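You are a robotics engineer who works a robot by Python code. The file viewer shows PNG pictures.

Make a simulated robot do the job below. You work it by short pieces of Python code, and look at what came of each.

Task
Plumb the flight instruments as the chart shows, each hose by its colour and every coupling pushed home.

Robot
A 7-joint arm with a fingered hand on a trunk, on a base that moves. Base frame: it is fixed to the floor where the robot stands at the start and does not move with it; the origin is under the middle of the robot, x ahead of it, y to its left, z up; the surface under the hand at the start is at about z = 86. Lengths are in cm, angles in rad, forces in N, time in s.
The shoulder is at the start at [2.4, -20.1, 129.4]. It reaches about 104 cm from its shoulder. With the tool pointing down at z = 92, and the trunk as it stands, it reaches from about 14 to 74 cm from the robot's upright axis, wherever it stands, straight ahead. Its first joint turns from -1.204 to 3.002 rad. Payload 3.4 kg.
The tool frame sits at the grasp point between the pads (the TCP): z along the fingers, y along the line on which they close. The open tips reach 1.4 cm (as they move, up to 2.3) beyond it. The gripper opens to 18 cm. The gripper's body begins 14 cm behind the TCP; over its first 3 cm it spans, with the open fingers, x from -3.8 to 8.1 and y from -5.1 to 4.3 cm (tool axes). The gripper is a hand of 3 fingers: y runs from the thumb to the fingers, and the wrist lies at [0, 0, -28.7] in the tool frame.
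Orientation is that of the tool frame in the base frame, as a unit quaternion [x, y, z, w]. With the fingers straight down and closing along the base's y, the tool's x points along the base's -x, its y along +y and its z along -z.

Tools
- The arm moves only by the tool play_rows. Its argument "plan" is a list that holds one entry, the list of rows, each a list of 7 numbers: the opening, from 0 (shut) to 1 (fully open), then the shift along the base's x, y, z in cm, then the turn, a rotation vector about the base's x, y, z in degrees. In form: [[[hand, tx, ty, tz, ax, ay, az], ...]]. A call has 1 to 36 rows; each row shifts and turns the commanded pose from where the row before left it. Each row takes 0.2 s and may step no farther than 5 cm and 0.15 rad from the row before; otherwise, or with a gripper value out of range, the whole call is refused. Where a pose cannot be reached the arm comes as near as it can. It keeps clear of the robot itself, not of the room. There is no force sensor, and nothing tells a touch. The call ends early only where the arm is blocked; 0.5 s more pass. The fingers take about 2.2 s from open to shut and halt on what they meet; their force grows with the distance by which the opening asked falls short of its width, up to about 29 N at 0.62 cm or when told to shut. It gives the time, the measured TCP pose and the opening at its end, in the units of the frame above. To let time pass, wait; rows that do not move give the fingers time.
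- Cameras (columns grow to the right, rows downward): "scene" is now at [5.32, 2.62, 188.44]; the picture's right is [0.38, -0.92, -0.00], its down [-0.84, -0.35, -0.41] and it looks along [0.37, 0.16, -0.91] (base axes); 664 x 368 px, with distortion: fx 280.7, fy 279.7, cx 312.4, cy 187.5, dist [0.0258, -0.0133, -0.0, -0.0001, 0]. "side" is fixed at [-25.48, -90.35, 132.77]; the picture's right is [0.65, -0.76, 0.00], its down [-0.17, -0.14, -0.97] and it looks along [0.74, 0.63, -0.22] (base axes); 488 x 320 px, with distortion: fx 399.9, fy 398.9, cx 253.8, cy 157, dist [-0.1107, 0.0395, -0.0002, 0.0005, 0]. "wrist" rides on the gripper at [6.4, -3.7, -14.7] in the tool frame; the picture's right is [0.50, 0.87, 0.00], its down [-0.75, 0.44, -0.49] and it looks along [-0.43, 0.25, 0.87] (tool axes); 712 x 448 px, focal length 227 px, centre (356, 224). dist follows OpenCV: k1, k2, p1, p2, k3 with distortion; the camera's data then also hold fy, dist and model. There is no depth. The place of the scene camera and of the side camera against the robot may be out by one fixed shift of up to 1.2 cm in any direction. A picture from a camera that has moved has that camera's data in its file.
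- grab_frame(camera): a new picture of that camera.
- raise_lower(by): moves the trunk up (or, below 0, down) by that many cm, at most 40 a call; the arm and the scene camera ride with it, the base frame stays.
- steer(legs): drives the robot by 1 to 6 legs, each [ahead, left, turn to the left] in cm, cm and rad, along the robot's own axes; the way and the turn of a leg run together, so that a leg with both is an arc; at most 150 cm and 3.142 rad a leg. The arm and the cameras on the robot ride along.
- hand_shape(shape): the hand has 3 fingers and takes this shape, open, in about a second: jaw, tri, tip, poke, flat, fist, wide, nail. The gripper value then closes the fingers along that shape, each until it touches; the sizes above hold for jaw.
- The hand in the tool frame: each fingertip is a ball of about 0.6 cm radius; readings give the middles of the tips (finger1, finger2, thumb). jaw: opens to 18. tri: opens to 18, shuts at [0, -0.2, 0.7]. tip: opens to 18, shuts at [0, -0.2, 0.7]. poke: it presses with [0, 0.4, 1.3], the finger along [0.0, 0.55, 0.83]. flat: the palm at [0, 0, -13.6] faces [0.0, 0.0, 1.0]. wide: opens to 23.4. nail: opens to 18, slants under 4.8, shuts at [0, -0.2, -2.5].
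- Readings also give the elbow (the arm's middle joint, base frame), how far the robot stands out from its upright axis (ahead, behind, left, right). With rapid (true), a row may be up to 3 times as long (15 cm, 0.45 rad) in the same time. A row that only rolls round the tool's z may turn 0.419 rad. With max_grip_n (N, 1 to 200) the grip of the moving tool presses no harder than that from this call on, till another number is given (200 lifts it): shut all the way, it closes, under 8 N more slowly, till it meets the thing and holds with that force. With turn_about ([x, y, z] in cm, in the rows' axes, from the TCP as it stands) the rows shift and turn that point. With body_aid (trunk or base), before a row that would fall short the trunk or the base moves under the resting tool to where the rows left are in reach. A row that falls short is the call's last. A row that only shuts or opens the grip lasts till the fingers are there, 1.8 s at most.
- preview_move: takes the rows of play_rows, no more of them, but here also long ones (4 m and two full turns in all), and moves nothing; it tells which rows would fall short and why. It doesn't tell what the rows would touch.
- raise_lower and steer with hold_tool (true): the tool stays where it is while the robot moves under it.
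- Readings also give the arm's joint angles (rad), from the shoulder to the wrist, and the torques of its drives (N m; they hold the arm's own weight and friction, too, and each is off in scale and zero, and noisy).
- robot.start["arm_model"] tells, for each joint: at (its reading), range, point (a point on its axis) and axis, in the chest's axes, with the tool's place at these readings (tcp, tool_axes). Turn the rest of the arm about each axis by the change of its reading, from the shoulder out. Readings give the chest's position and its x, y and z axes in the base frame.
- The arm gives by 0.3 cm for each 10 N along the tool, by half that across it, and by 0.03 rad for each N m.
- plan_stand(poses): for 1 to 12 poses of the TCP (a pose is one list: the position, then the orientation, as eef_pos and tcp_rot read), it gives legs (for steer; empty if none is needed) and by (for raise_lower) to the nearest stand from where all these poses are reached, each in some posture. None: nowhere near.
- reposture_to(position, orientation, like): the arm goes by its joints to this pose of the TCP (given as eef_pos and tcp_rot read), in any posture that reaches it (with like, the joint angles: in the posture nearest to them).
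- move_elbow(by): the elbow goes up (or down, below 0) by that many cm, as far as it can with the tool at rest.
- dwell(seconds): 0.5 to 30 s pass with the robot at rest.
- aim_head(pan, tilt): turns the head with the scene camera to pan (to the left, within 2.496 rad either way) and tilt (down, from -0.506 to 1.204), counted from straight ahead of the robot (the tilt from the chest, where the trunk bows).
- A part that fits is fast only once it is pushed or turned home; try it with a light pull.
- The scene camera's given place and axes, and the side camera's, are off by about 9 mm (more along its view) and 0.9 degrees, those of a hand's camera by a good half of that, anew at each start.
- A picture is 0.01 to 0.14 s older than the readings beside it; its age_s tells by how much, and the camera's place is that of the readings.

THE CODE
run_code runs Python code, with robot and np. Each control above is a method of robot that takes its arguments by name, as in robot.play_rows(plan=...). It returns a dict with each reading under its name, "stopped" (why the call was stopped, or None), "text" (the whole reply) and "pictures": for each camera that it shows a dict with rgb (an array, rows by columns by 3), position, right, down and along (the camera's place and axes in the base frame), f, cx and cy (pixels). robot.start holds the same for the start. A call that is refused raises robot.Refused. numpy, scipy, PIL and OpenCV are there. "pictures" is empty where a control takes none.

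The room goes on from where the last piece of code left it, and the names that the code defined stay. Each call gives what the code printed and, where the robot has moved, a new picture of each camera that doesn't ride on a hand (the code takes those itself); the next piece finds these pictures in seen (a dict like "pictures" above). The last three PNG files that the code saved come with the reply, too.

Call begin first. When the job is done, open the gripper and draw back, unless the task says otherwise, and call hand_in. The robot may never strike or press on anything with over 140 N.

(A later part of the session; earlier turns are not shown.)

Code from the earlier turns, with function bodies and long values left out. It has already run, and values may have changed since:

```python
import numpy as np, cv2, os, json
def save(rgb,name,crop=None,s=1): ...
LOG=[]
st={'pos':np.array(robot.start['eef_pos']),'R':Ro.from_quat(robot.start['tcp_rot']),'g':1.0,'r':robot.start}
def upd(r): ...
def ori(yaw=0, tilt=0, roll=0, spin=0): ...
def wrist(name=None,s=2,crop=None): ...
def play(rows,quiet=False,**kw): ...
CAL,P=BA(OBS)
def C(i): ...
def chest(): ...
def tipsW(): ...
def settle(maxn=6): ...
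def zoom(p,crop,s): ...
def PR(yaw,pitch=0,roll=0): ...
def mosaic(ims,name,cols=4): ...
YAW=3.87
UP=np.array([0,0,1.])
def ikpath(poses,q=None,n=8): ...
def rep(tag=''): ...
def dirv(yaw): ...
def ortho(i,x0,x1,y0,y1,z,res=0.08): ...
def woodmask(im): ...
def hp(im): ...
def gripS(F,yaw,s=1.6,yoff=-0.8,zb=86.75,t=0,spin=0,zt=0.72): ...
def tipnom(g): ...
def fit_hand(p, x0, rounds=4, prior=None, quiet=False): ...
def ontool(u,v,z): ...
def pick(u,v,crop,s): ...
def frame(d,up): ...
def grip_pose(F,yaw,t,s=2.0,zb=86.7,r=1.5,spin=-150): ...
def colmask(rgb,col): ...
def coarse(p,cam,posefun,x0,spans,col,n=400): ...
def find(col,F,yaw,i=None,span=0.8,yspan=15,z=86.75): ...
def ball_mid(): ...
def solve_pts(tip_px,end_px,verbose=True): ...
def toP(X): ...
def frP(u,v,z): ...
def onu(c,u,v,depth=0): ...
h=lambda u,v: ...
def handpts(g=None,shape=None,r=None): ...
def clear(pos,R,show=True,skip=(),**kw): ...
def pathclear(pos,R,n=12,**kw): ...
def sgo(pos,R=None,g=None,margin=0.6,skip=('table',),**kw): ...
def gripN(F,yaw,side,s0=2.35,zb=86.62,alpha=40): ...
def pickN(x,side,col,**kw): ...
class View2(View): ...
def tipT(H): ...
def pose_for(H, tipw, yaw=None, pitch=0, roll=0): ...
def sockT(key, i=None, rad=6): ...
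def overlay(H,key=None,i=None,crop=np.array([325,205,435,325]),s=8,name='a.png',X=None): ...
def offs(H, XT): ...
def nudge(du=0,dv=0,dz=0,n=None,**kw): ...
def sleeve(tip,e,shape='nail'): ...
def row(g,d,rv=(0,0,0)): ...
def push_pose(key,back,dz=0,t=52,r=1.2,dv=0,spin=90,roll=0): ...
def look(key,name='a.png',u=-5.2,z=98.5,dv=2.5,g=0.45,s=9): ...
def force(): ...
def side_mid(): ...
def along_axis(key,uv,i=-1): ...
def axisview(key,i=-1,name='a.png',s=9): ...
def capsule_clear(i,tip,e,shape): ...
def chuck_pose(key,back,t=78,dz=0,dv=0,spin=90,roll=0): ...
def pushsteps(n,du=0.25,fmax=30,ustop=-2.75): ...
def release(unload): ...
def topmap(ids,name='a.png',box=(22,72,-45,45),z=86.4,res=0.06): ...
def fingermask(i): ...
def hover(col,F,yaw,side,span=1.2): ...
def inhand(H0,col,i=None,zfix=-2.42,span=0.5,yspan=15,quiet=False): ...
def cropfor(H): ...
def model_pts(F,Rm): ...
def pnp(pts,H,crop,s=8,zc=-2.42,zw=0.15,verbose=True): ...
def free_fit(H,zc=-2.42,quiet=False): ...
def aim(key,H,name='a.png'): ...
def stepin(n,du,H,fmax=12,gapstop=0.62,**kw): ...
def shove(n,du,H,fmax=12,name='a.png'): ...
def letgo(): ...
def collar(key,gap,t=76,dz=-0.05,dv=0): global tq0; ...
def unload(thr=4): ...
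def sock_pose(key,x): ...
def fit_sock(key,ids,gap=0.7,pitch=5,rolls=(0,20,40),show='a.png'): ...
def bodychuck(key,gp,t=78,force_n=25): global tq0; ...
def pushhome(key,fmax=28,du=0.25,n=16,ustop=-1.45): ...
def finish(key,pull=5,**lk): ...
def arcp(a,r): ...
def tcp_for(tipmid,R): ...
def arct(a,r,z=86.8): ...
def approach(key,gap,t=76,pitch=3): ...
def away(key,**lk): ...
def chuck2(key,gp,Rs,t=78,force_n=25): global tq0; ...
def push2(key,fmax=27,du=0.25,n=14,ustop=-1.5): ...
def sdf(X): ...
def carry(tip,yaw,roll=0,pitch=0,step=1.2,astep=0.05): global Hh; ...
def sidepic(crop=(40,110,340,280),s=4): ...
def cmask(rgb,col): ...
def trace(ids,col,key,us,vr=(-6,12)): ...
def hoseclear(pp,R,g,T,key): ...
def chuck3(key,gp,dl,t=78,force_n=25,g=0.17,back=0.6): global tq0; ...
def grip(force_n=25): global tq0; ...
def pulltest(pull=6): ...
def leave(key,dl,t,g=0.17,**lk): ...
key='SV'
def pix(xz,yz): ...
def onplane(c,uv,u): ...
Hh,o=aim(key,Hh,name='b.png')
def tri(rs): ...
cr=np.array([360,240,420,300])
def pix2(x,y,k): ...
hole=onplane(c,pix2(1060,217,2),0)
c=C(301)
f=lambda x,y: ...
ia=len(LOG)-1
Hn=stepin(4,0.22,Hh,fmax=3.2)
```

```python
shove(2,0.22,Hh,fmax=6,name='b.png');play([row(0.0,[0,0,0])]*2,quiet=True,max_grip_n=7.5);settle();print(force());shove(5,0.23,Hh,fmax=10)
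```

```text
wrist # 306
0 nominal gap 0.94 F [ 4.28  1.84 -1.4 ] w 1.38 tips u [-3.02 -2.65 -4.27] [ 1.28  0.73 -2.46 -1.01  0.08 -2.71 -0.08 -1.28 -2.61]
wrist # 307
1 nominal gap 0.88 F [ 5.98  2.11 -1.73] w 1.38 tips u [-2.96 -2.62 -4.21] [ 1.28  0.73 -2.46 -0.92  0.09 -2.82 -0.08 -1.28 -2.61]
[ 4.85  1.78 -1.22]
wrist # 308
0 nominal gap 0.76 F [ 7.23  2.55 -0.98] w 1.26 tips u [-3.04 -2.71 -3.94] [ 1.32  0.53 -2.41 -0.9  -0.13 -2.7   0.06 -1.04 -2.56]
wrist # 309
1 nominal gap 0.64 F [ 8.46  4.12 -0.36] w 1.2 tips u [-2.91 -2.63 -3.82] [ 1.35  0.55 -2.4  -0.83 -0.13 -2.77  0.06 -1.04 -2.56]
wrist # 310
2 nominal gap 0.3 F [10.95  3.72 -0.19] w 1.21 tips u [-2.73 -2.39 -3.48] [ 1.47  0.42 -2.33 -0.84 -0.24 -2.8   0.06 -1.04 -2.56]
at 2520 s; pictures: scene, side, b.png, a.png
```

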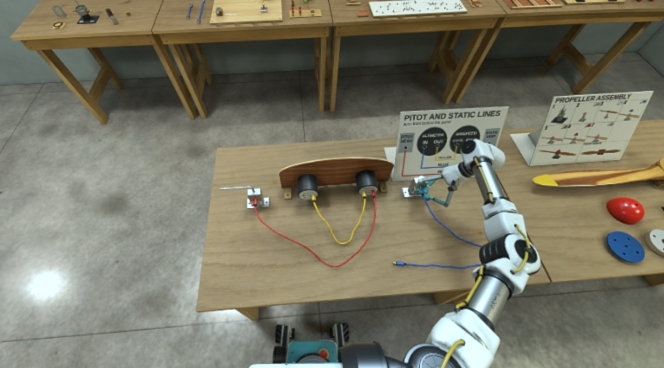

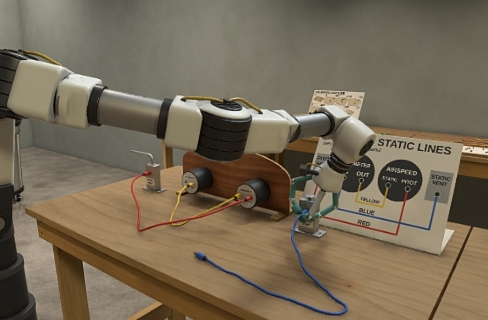

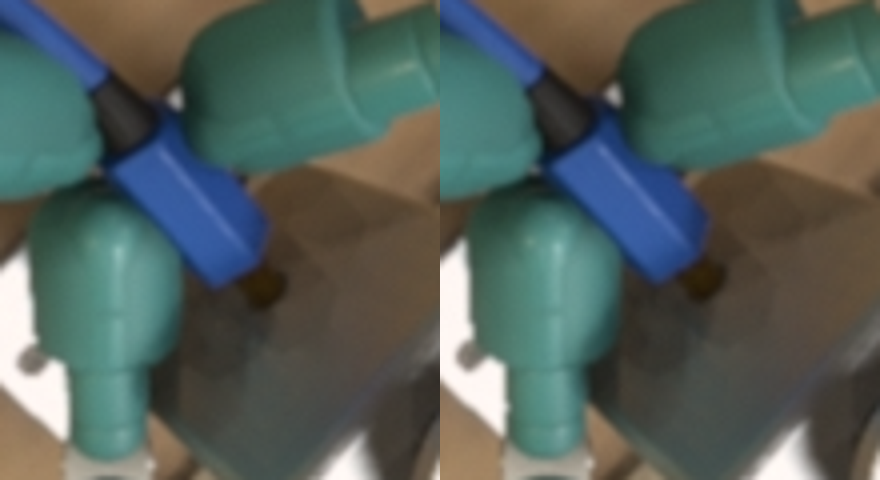

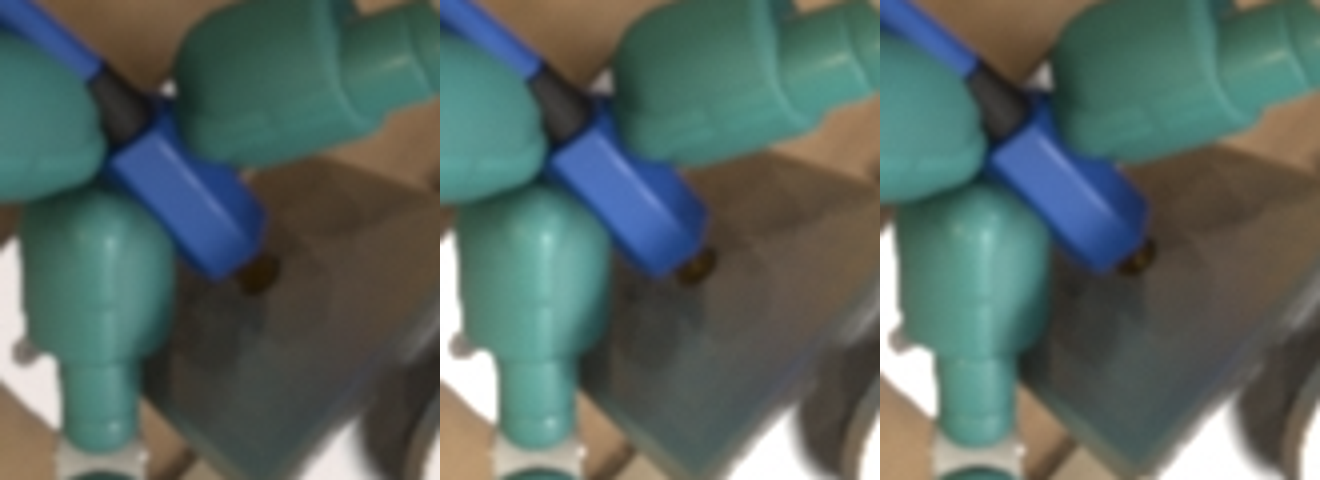

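```python
letgo();save(LOG[-1]['rgb'],'w.png',s=2)
v=toP(P[key])[1]
sgo(frP(-12,v,100),ori(YAW,10,0,0),g=0.2,astep=0.1);sgo(frP(-12,v,101),ori(YAW,10,0,40),g=0.2,astep=0.12,quiet=True)
upd(robot.hand_shape(shape='jaw'));play([row(0.3,[0,0,0])]*2,quiet=True,max_grip_n=20);settle()
ikpath([('look',frP(-6,v+2,101),ori(YAW,0,0,90))])
look(key,u=-6,z=101,dv=2.0,g=0.3)
```

```text
unloaded [ 1.76  3.9  -0.26]
free [-0.28  0.18 -1.98]
wrist # 311
t 2539.1 pos [ 51.54 -35.88 100.09] err [-0.13 -0.12  0.09] [ 0.14  0.13 -0.29] w 3.65 q [ 1.24  1.35 -1.21  1.97  1.42 -1.48 -1.02] settle 2
look [ 1.36  1.04 -1.24  1.61  1.46 -1.71 -2.67] err 0.0 elbow [ 22.25 -43.07 125.19] wrist [ 57.53 -33.38 129.73]
t 2554.0 pos [ 57.5  -33.36 101.03] err [-0.02  0.    0.03] [ 0.57 -0.22  0.02] w 5.44 q [ 1.39  1.06 -1.28  1.62  1.48 -1.69 -2.67] settle 4
wrist # 312
camera at [ -2.59 -37.01 114.52]
at 2554 s; pictures: scene, side, w.png, a.png
```

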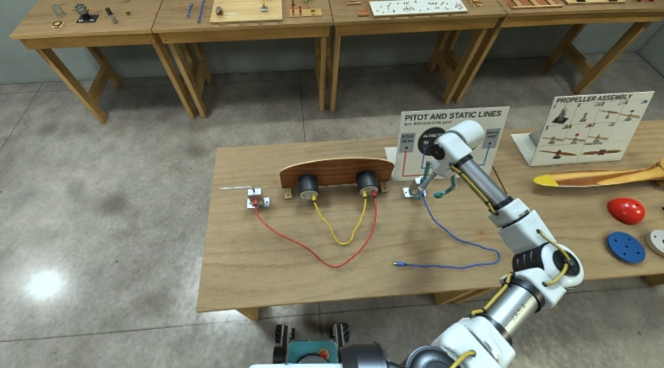

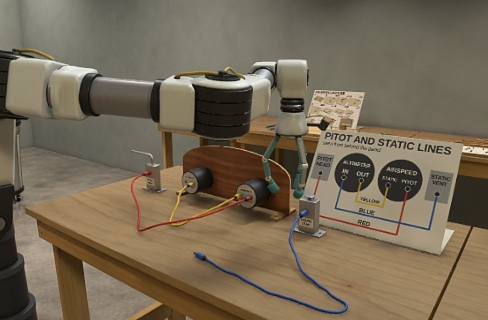

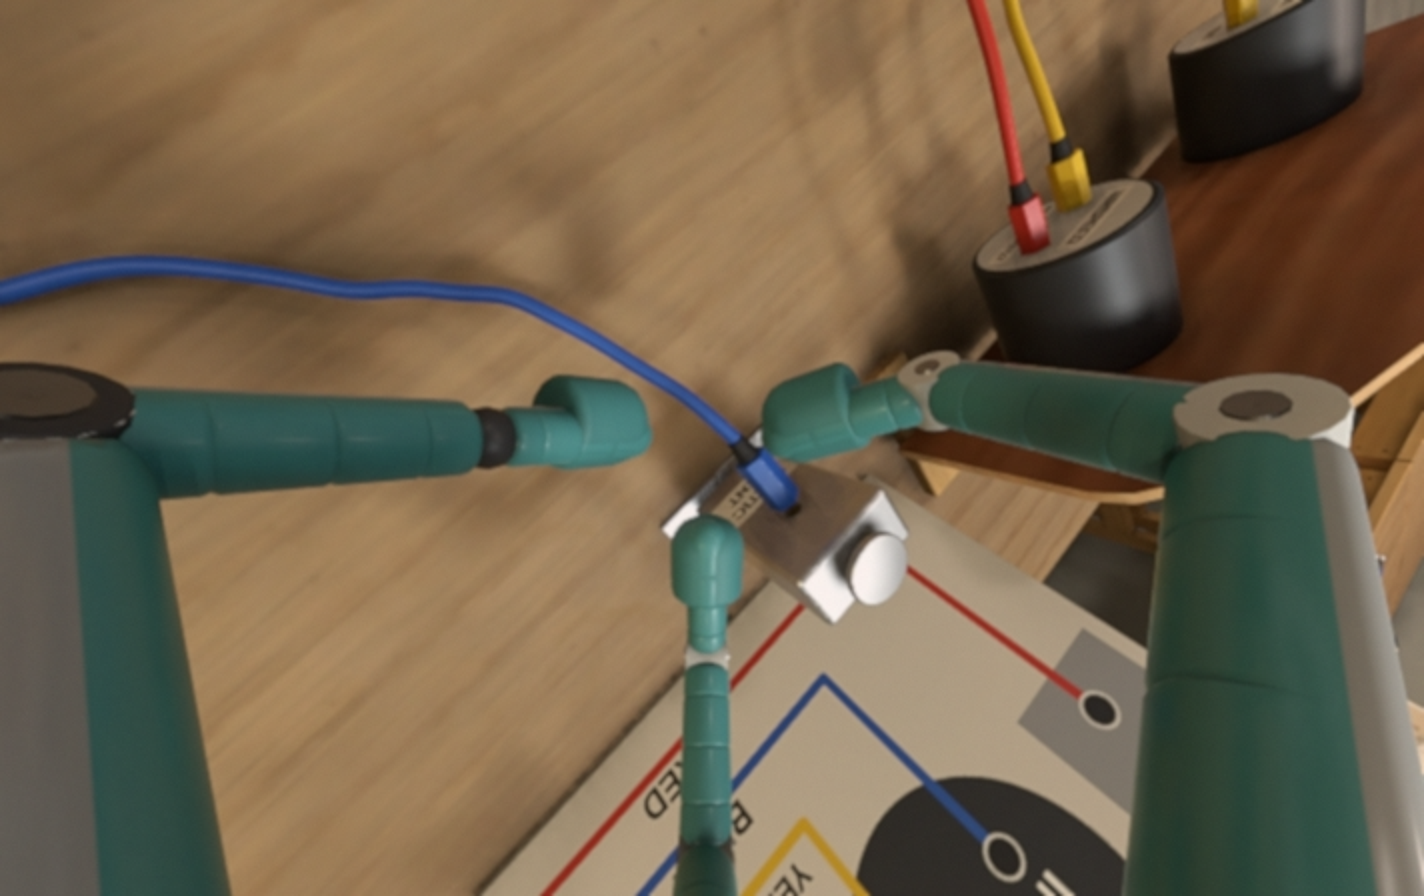

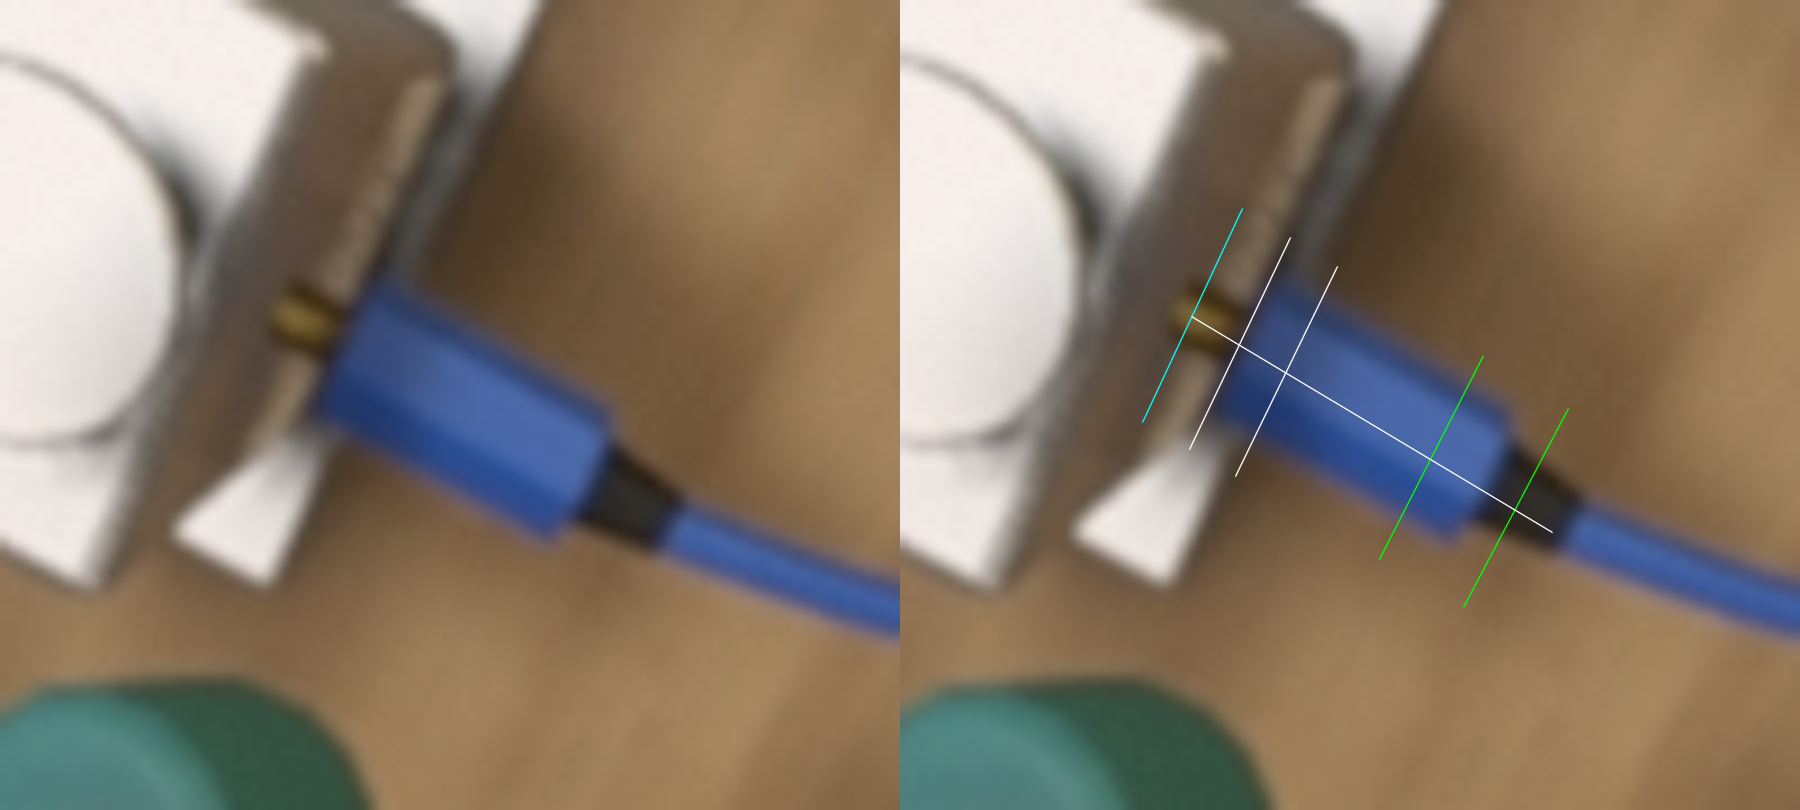

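```python
gap=0.7
for sp in (65,90,115):
    ikpath([('a',*chuck_pose(key,gap+5,dz=6,t=45)),('b',*chuck_pose(key,gap+3.7,dz=3,t=74,spin=sp)),('c',*chuck_pose(key,2,dz=0,t=76,spin=sp))])
print([ (j['range']) for j in robot.start['arm_model']['joints']] if 'joints' in robot.start['arm_model'] else robot.start['arm_model'])
```

```text
a [ 1.04  1.56 -1.4   2.14  0.71 -0.66 -2.21] err 0.0 elbow [  3.78 -49.81 127.53] wrist [ 37.19 -36.76 119.91]
b [ 0.87  1.5  -1.6   1.77 -1.2  -0.5  -0.04] err 0.0 elbow [  4.76 -49.53 125.06] wrist [ 31.02 -37.16 104.21]
c [ 0.86  1.4  -1.61  1.64 -1.28 -0.55  0.05] err 0.0 elbow [  7.64 -48.71 122.32] wrist [ 33.14 -37.02 100.21]
a [ 1.04  1.56 -1.4   2.14  0.71 -0.66 -2.21] err 0.0 elbow [  3.78 -49.81 127.53] wrist [ 37.19 -36.76 119.91]
b [ 0.85  1.5  -1.58  1.77 -1.2  -0.5  -0.48] err 0.0 elbow [  4.73 -49.53 125.01] wrist [ 31.02 -37.16 104.21]
c [ 0.83  1.4  -1.58  1.64 -1.29 -0.54 -0.39] err 0.0 elbow [  7.55 -48.71 122.21] wrist [ 33.15 -37.02 100.22]
a [ 1.04  1.56 -1.4   2.14  0.71 -0.66 -2.21] err 0.0 elbow [  3.78 -49.81 127.53] wrist [ 37.19 -36.76 119.91]
b [ 0.83  1.5  -1.56  1.77 -1.2  -0.5  -0.91] err 0.0 elbow [  4.71 -49.53 124.99] wrist [ 31.02 -37.16 104.21]
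c [ 0.82  1.4  -1.57  1.64 -1.29 -0.54 -0.82] err 0.0 elbow [  7.5  -48.71 122.15] wrist [ 33.15 -37.02 100.22]
{'at': [1.85528, -0.29374, -1.10689, 1.23604, 1.70414, -2.01097, 0.04922], 'range': [[-1.15192, 2.96706], [-0.40143, 2.56563], [-2.56563, 2.56563], [0.03491, 2.51327], [-2.86234, 2.86234], [-2.00713, 2.00713], [-3.00197, 3.00197]], 'point': [[1.61, -12.57, 0.06], [1.61, -20.06, 0.06], [12.21, -16.72, 3.19], [35.73, -6.17, 11.64], [38.31, 4.08, 16.92], [43.66, 26.24, 27.31], [43.76, 26.24, 21.81]], 'axis': [[0.0, -1.0, 0.0003], [0.2836, -0.0003, -0.959], [0.9179, 0.2897, 0.2713], [-0.1294, -0.428, 0.8945], [-0.0529, 0.9038, 0.4248], [0.9986, 0.0493, 0.0194], [0.0195, -0.0004, -0.9998]], 'slides': [False, False, False, False, False, False, False], 'tcp': [44.22, 26.23, -1.41], 'tool_axes': [[-0.9998, -0.0001, -0.0195], [-0.0001, 1.0, -0.0004], [0.0195, -0.0004, -0.9998]]}
at 2554 s; pictures: none, as the robot has not moved
```

```python
il=len(LOG)-1
pp,RR=chuck_pose(key,gap+5,dz=7,t=45);sgo(pp,RR,g=0.18,quiet=True);wrist()
pp,RR=chuck_pose(key,gap+3.7,dz=4.0,t=74,spin=100);sgo(pp,RR,g=0.18,step=0.8,astep=0.035)
print('elbow',st['r']['elbow']);wrist('w.png')
Fs,Rs=fit_sock(key,[il,len(LOG)-2,len(LOG)-1],gap=gap,pitch=2)
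TB=trace([311,312,len(LOG)-2,len(LOG)-1],'b',key,np.arange(-5,-17,-2),vr=(-12,4));print(TB)
for dl in (-30,-15,0,15,30,45):
    R=ori(YAW,76,0,90+dl);pp=frP(-2.7,toP(P[key])[1],93.05)-R.apply([0,0,.72]);print(dl,min(hoseclear(pp+dz*UP,R,0.17,TB,key) for dz in np.arange(0,4,.5)),end=' ');clear(pp,R,g=0.17)
```

```text
wrist # 313
t 2566.4 pos [ 58.64 -35.39  97.25] err [ 0.08 -0.09 -0.04] [0.25 0.06 0.14] w 3.26 q [ 0.85  1.52 -1.56  1.8  -1.18 -0.48 -0.66] settle 2
elbow [4.19, -49.23, 125.85]
wrist # 314
SV gap,roll,yaw,pitch [  0.58 -37.58   1.26   7.94] 1.134 grip point [ -2.45 -33.    92.71] socket [  0.   -32.94  93.09]
[[ -5.     0.53  88.76   0.     0.3    1.51]
 [ -7.    -0.55  91.92   0.     0.42   2.14]
 [ -9.    -1.11  91.06   0.     0.33   1.69]
 [-11.    -1.43  88.74   0.     0.13   0.63]
 [-13.    -3.2   95.35   5.41   0.     0.11]
 [-15.    -4.58  88.83   6.     0.31   0.68]]
-30 (np.float64(-0.73), 'f12', np.float64(-12.6)) clear [(1.63, 'SV', 'th0'), (1.92, 'knob', 'th0'), (2.75, 'table', 'f12'), (11.22, 'feet', 'f20')]
-15 (np.float64(-0.96), 'f12', np.float64(-13.8)) clear [(1.58, 'SV', 'th0'), (1.8, 'knob', 'th0'), (3.73, 'table', 'f12'), (11.08, 'feet', 'f20')]
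0 (np.float64(-0.36), 'f12', np.float64(-13.6)) clear [(1.56, 'SV', 'th0'), (1.76, 'knob', 'th0'), (5.02, 'table', 'f12'), (11.09, 'feet', 'f20')]
15 (np.float64(0.24), 'f12', np.float64(-13.3)) clear [(1.58, 'SV', 'th0'), (1.8, 'knob', 'th0'), (3.73, 'table', 'f22'), (11.24, 'feet', 'f20')]
30 (np.float64(0.64), 'f12', np.float64(-13.1)) clear [(1.63, 'SV', 'th0'), (1.92, 'knob', 'th0'), (2.75, 'table', 'f22'), (11.52, 'feet', 'f20')]
45 (np.float64(-0.03), 'f20', np.float64(-5.8)) clear [(1.72, 'SV', 'th0'), (2.13, 'table', 'f22'), (2.14, 'knob', 'th0'), (11.72, 'chart', 'th0')]
at 2566 s; pictures: scene, side, w.png, a.png
```

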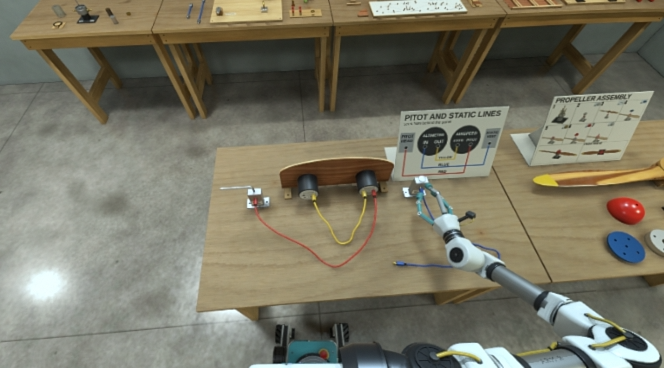

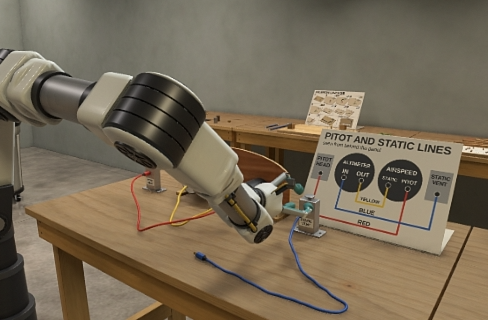

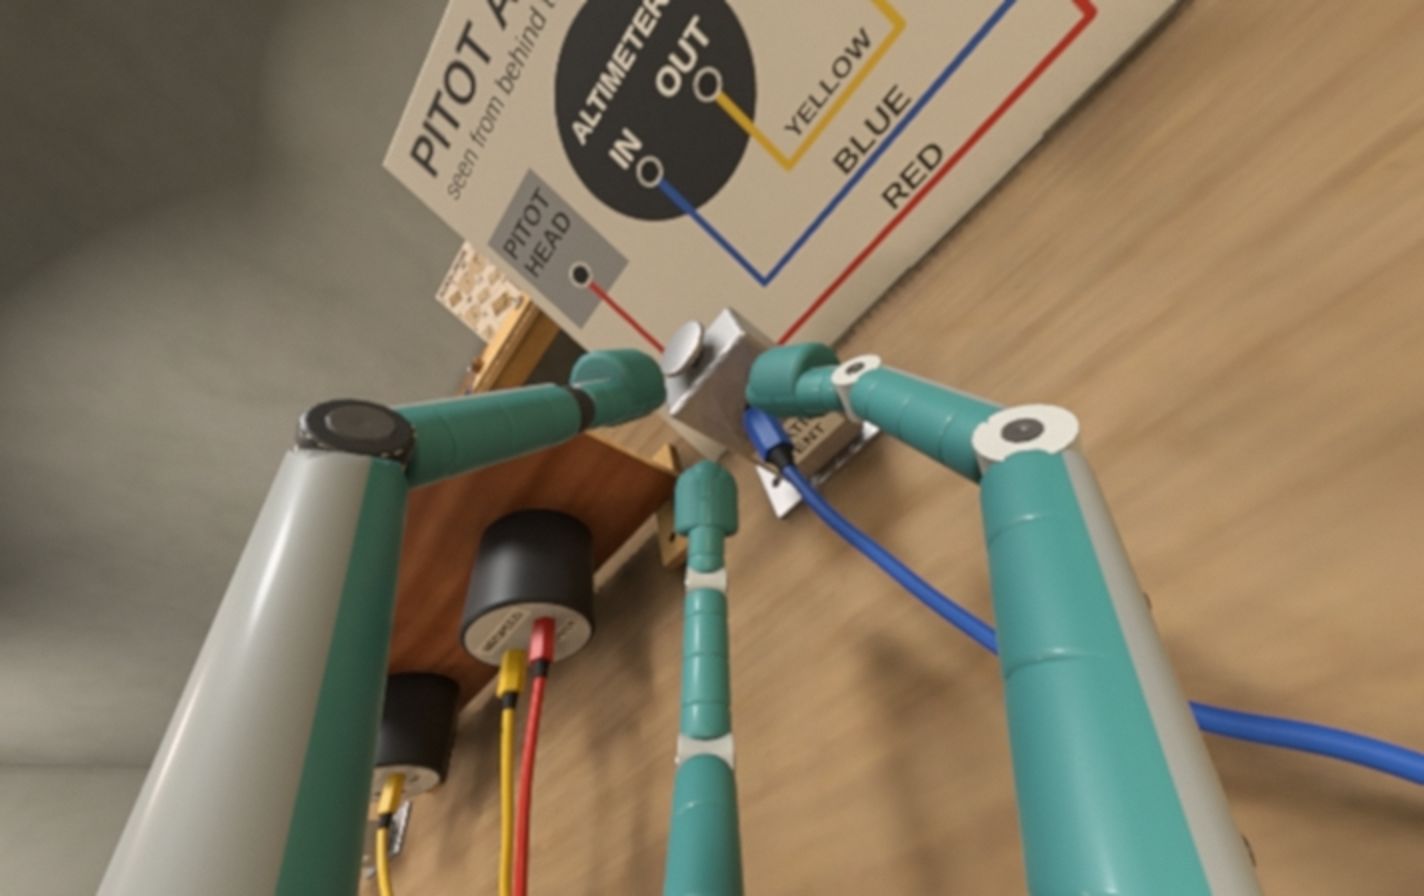

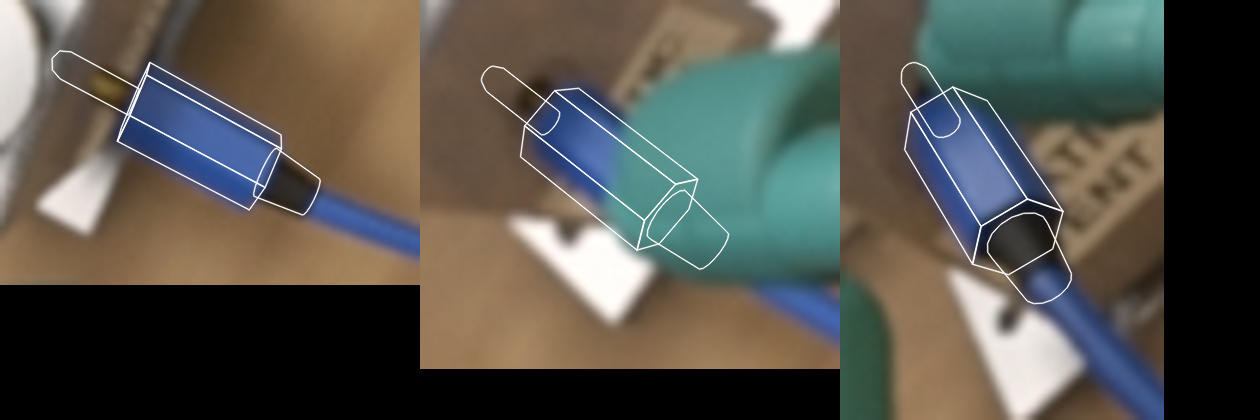

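```python
chuck3(key,[-2.6,-33.0,92.78],35,t=77,g=0.19)
Fs,Rs=fit_sock(key,[il,len(LOG)-2,len(LOG)-1],gap=gap,pitch=6,rolls=(20,))
```

```text
clear [(1.55, 'SV', 'th0'), (1.94, 'knob', 'th0'), (1.99, 'table', 'f22'), (11.45, 'feet', 'f20')]
wrist # 315
t 2583.9 pos [ 60.25 -35.33  92.91] err [-0.11 -0.1  -0.03] [-0.05  0.2  -0.  ] w 3.6 q [ 0.86  1.4  -1.64  1.65 -1.31 -0.59 -0.97] settle 5
wrist # 316
SV gap,roll,yaw,pitch [ 0.6  22.23  2.42  7.43] 1.132 grip point [ -2.47 -33.06  92.73] socket [  0.   -32.94  93.09]
at 2584 s; pictures: scene, side, b.png, a.png
```

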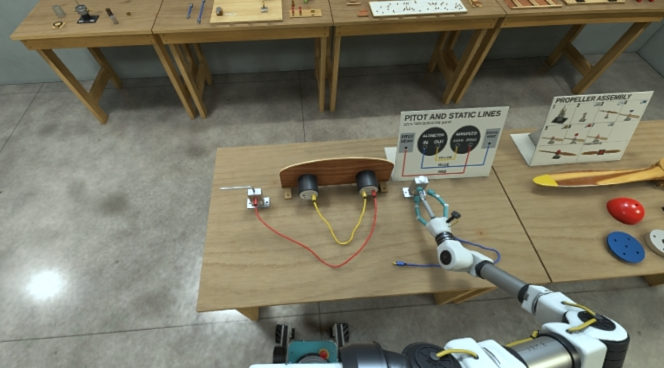

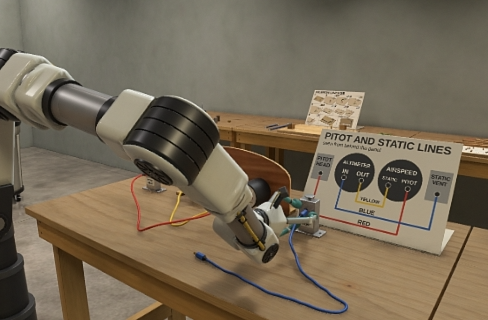

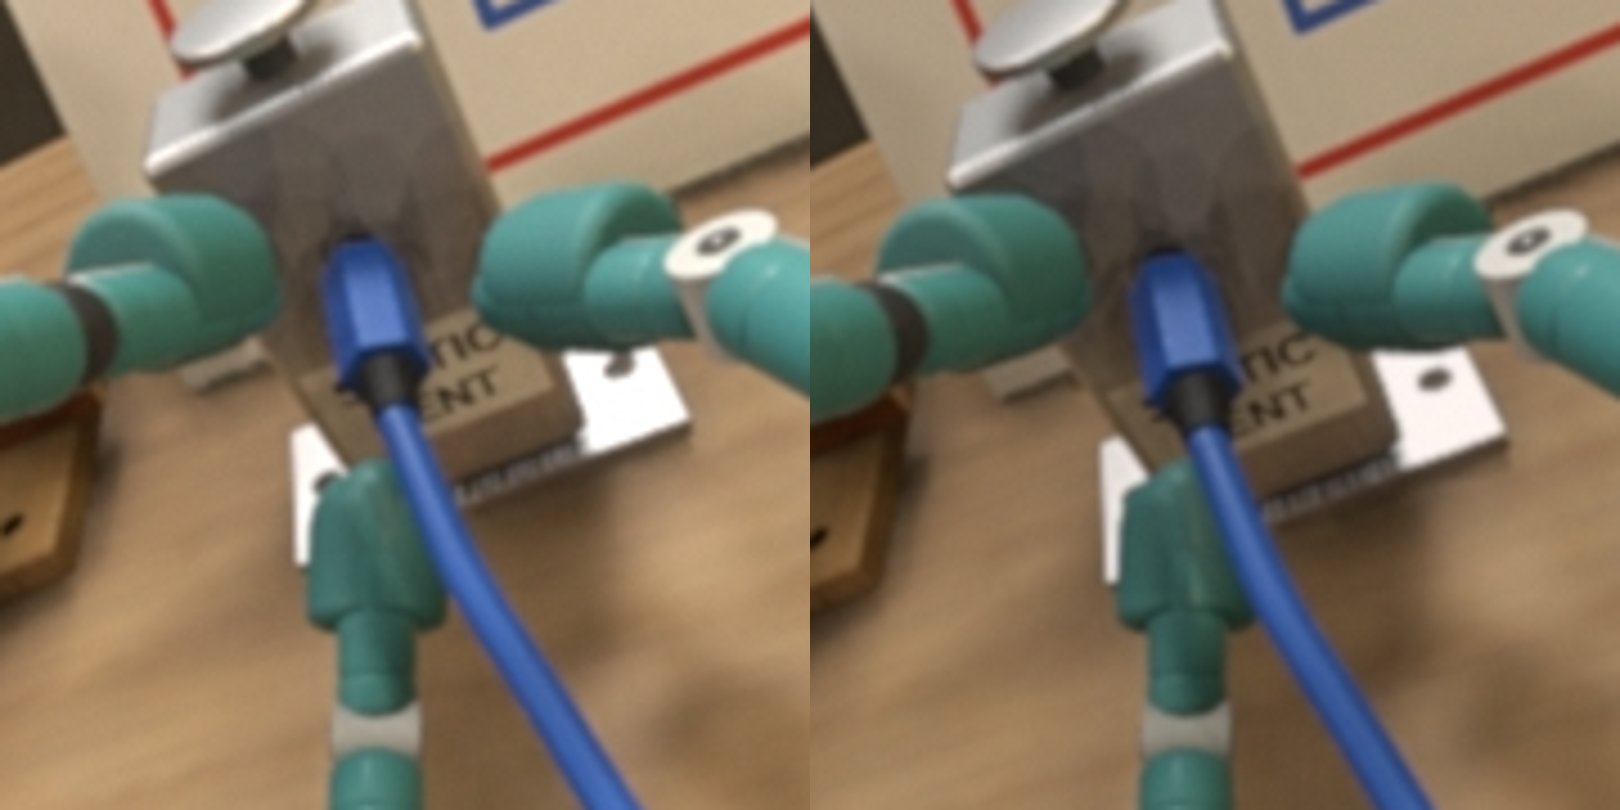

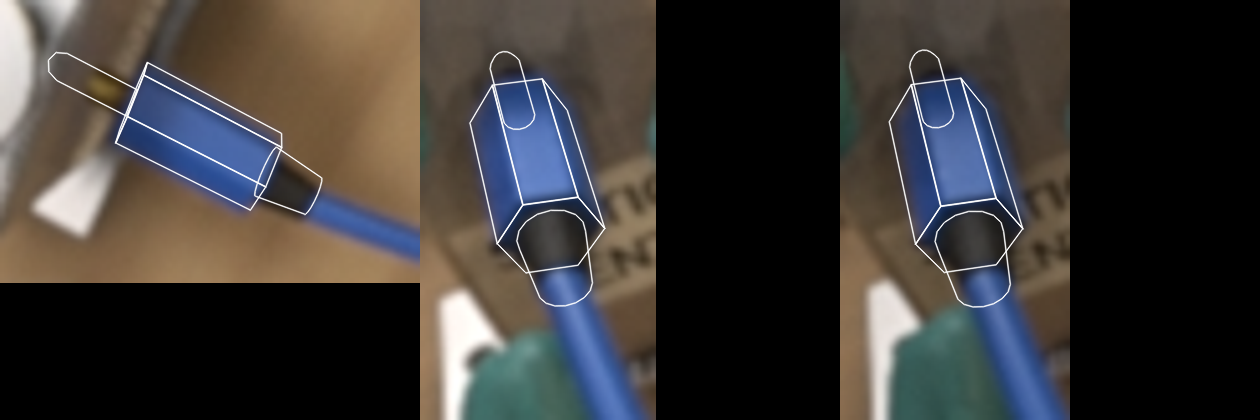

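```python
grip();m=toP(tipsW().mean(0));S_=toP(P[key]);nudge(0.05,np.clip(S_[1]-m[1],-.15,.15),np.clip(S_[2]-0.03-m[2],-.3,.3));print(toP(tipsW().mean(0)),force());p=wrist();save(zoom(p,np.array([270,130,450,310]),4.5),'a.png')
```

```text
closed w 1.19 tips [ 0.93  0.55  0.63 -0.91  0.6   0.59  0.02 -0.78  0.59] z [92.89 91.83 93.45] pos [ 60.4  -35.28  92.95] tq [ 6.52 11.73  6.32  1.27  0.34  0.03  0.07]
[[ -2.63 -34.13  92.89]
 [ -2.91 -32.65  91.83]
 [ -2.54 -32.62  93.45]] mid [ -2.69 -33.13  92.72] [-3.69 -0.5  -2.63]
wrist # 317
[ -2.65 -33.09  92.9 ] [-0.81  1.05  1.19]
wrist # 318
at 2591 s; pictures: scene, side, b.png, a.png
```

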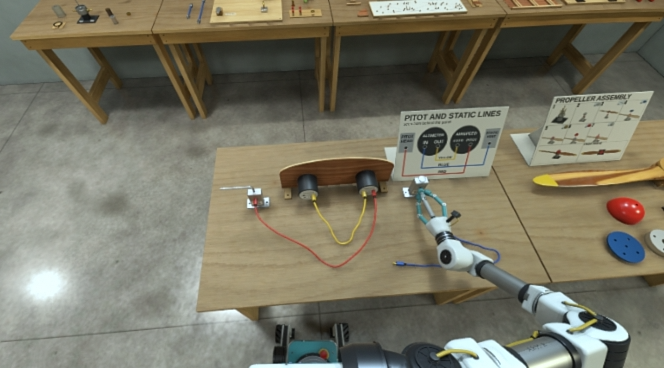

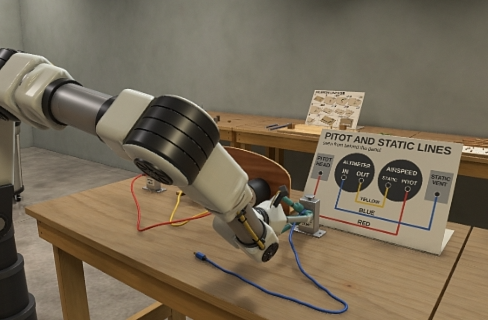

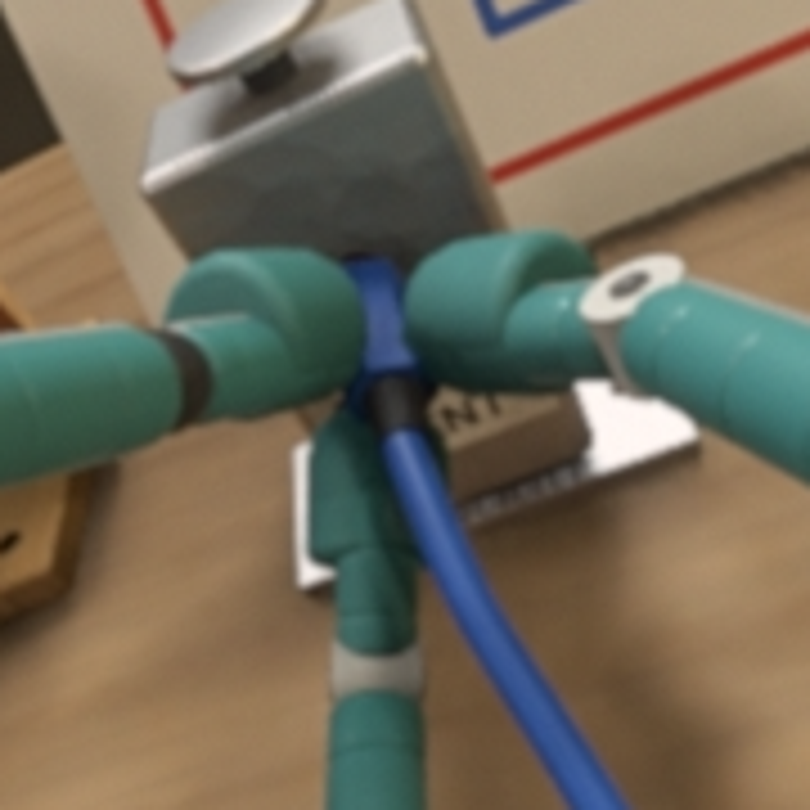

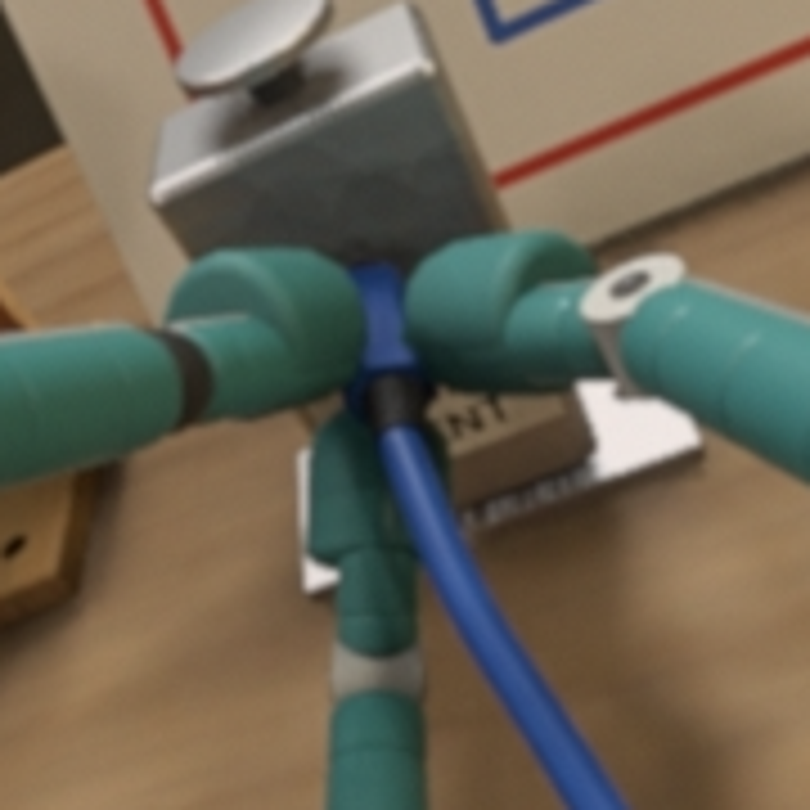

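```python
nudge(0.05,0.05,0.07);push2(key)
```

```text
wrist # 319
0 mid [ -2.7  -32.92  93.17] F [5.34 1.62 0.03] w 1.24 tipmove [0.13 0.   0.08]
wrist # 320
1 mid [ -2.61 -32.93  93.12] F [ 7.02  1.53 -0.02] w 1.24 tipmove [0.13 0.04 0.08]
wrist # 321
2 mid [ -2.61 -33.04  93.03] F [11.94  1.84 -0.62] w 1.27 tipmove [0.13 0.11 0.08]
wrist # 322
3 mid [ -2.26 -32.82  93.06] F [12.72  1.47  0.04] w 1.28 tipmove [0.13 0.11 0.08]
wrist # 323
4 mid [ -1.9  -32.85  93.01] F [9.84 1.63 0.42] w 1.27 tipmove [0.13 0.11 0.08]
wrist # 324
5 mid [ -1.85 -32.86  92.99] F [16.3   1.79 -0.81] w 1.28 tipmove [0.13 0.11 0.08]
wrist # 325
6 mid [ -1.8  -32.83  92.99] F [17.33  1.75  0.27] w 1.29 tipmove [0.13 0.11 0.08]
wrist # 326
7 mid [ -1.85 -32.99  93.04] F [21.58  0.92 -2.39] w 1.4 tipmove [0.23 0.11 0.12]
wrist # 327
8 mid [ -1.86 -33.07  92.97] F [24.59  0.39 -2.8 ] w 1.46 tipmove [0.23 0.11 0.27]
wrist # 328
9 mid [ -1.84 -33.08  92.96] F [27.52  0.82 -4.41] w 1.52 tipmove [0.36 0.09 0.27]
at 2615 s; pictures: scene, side, a.png
```

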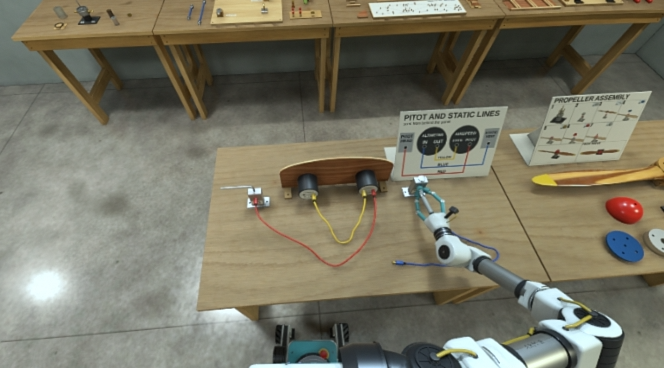

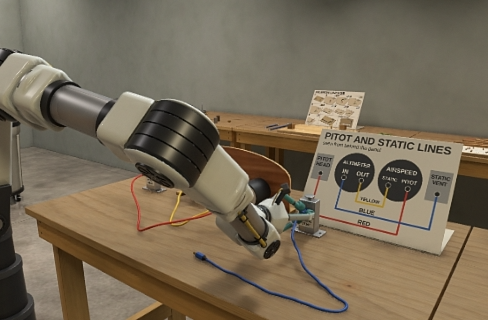

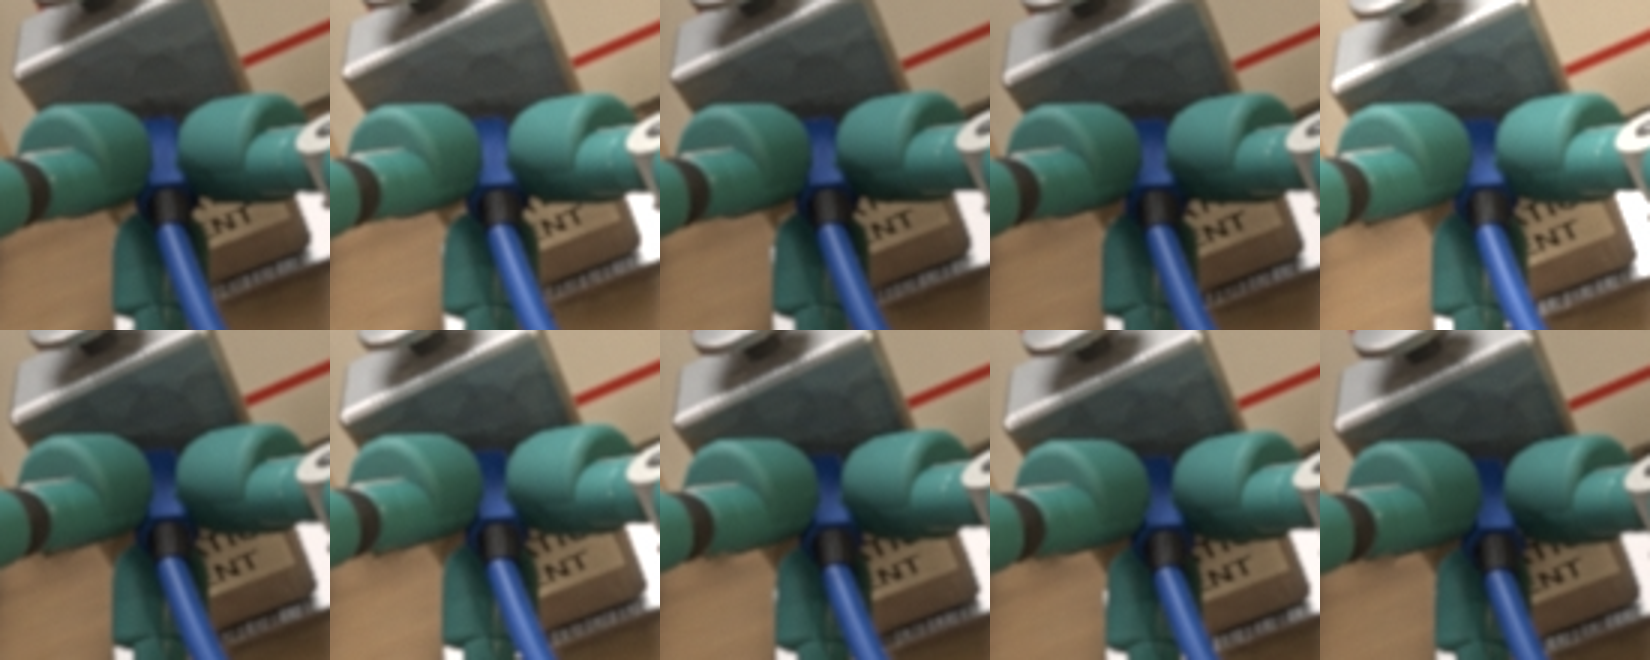

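```python
pulltest()
def leave(key,dl,t,g=0.17,**lk):
    play([row(g,[0,0,0])]*2,quiet=True);settle();print('open',force())
    v=toP(P[key])[1];R=ori(YAW,t,0,90+dl)
    sgo(frP(-3.3,v,93.1)-R.apply([0,0,.72]),R,g=g,step=0.4,astep=0.03,quiet=True,margin=0.2);wrist()
    sgo(frP(-4.0,v,97.5)-R.apply([0,0,.72]),R,g=g,step=0.6,quiet=True,margin=0.2);wrist('w.png')
    sgo(frP(-7,v,101),ori(YAW,35,0,90),g=0.2,quiet=True,astep=0.04)
    look(key,u=-6.0,z=101,dv=2.0,g=0.3,**lk)
leave(key,22,74,g=0.19)
```

```text
unloaded [1.19 1.63 0.67] [ -1.93 -32.94  92.93]
pull [-7.44  1.95  0.19] [ -2.05 -32.96  92.91]
pressed back [ 7.09  2.59 -2.15]
open [-0.48 -0.34  0.3 ]
wrist # 329
wrist # 330
t 2675.3 pos [ 57.49 -33.29 100.87] err [-0.03  0.07 -0.13] [0.15 0.33 0.18] w 5.37 q [ 1.4   1.05 -1.28  1.62  1.48 -1.7  -2.67] settle 1
wrist # 331
camera at [ -2.56 -36.98 114.42]
at 2675 s; pictures: scene, side, w.png, a.png
```

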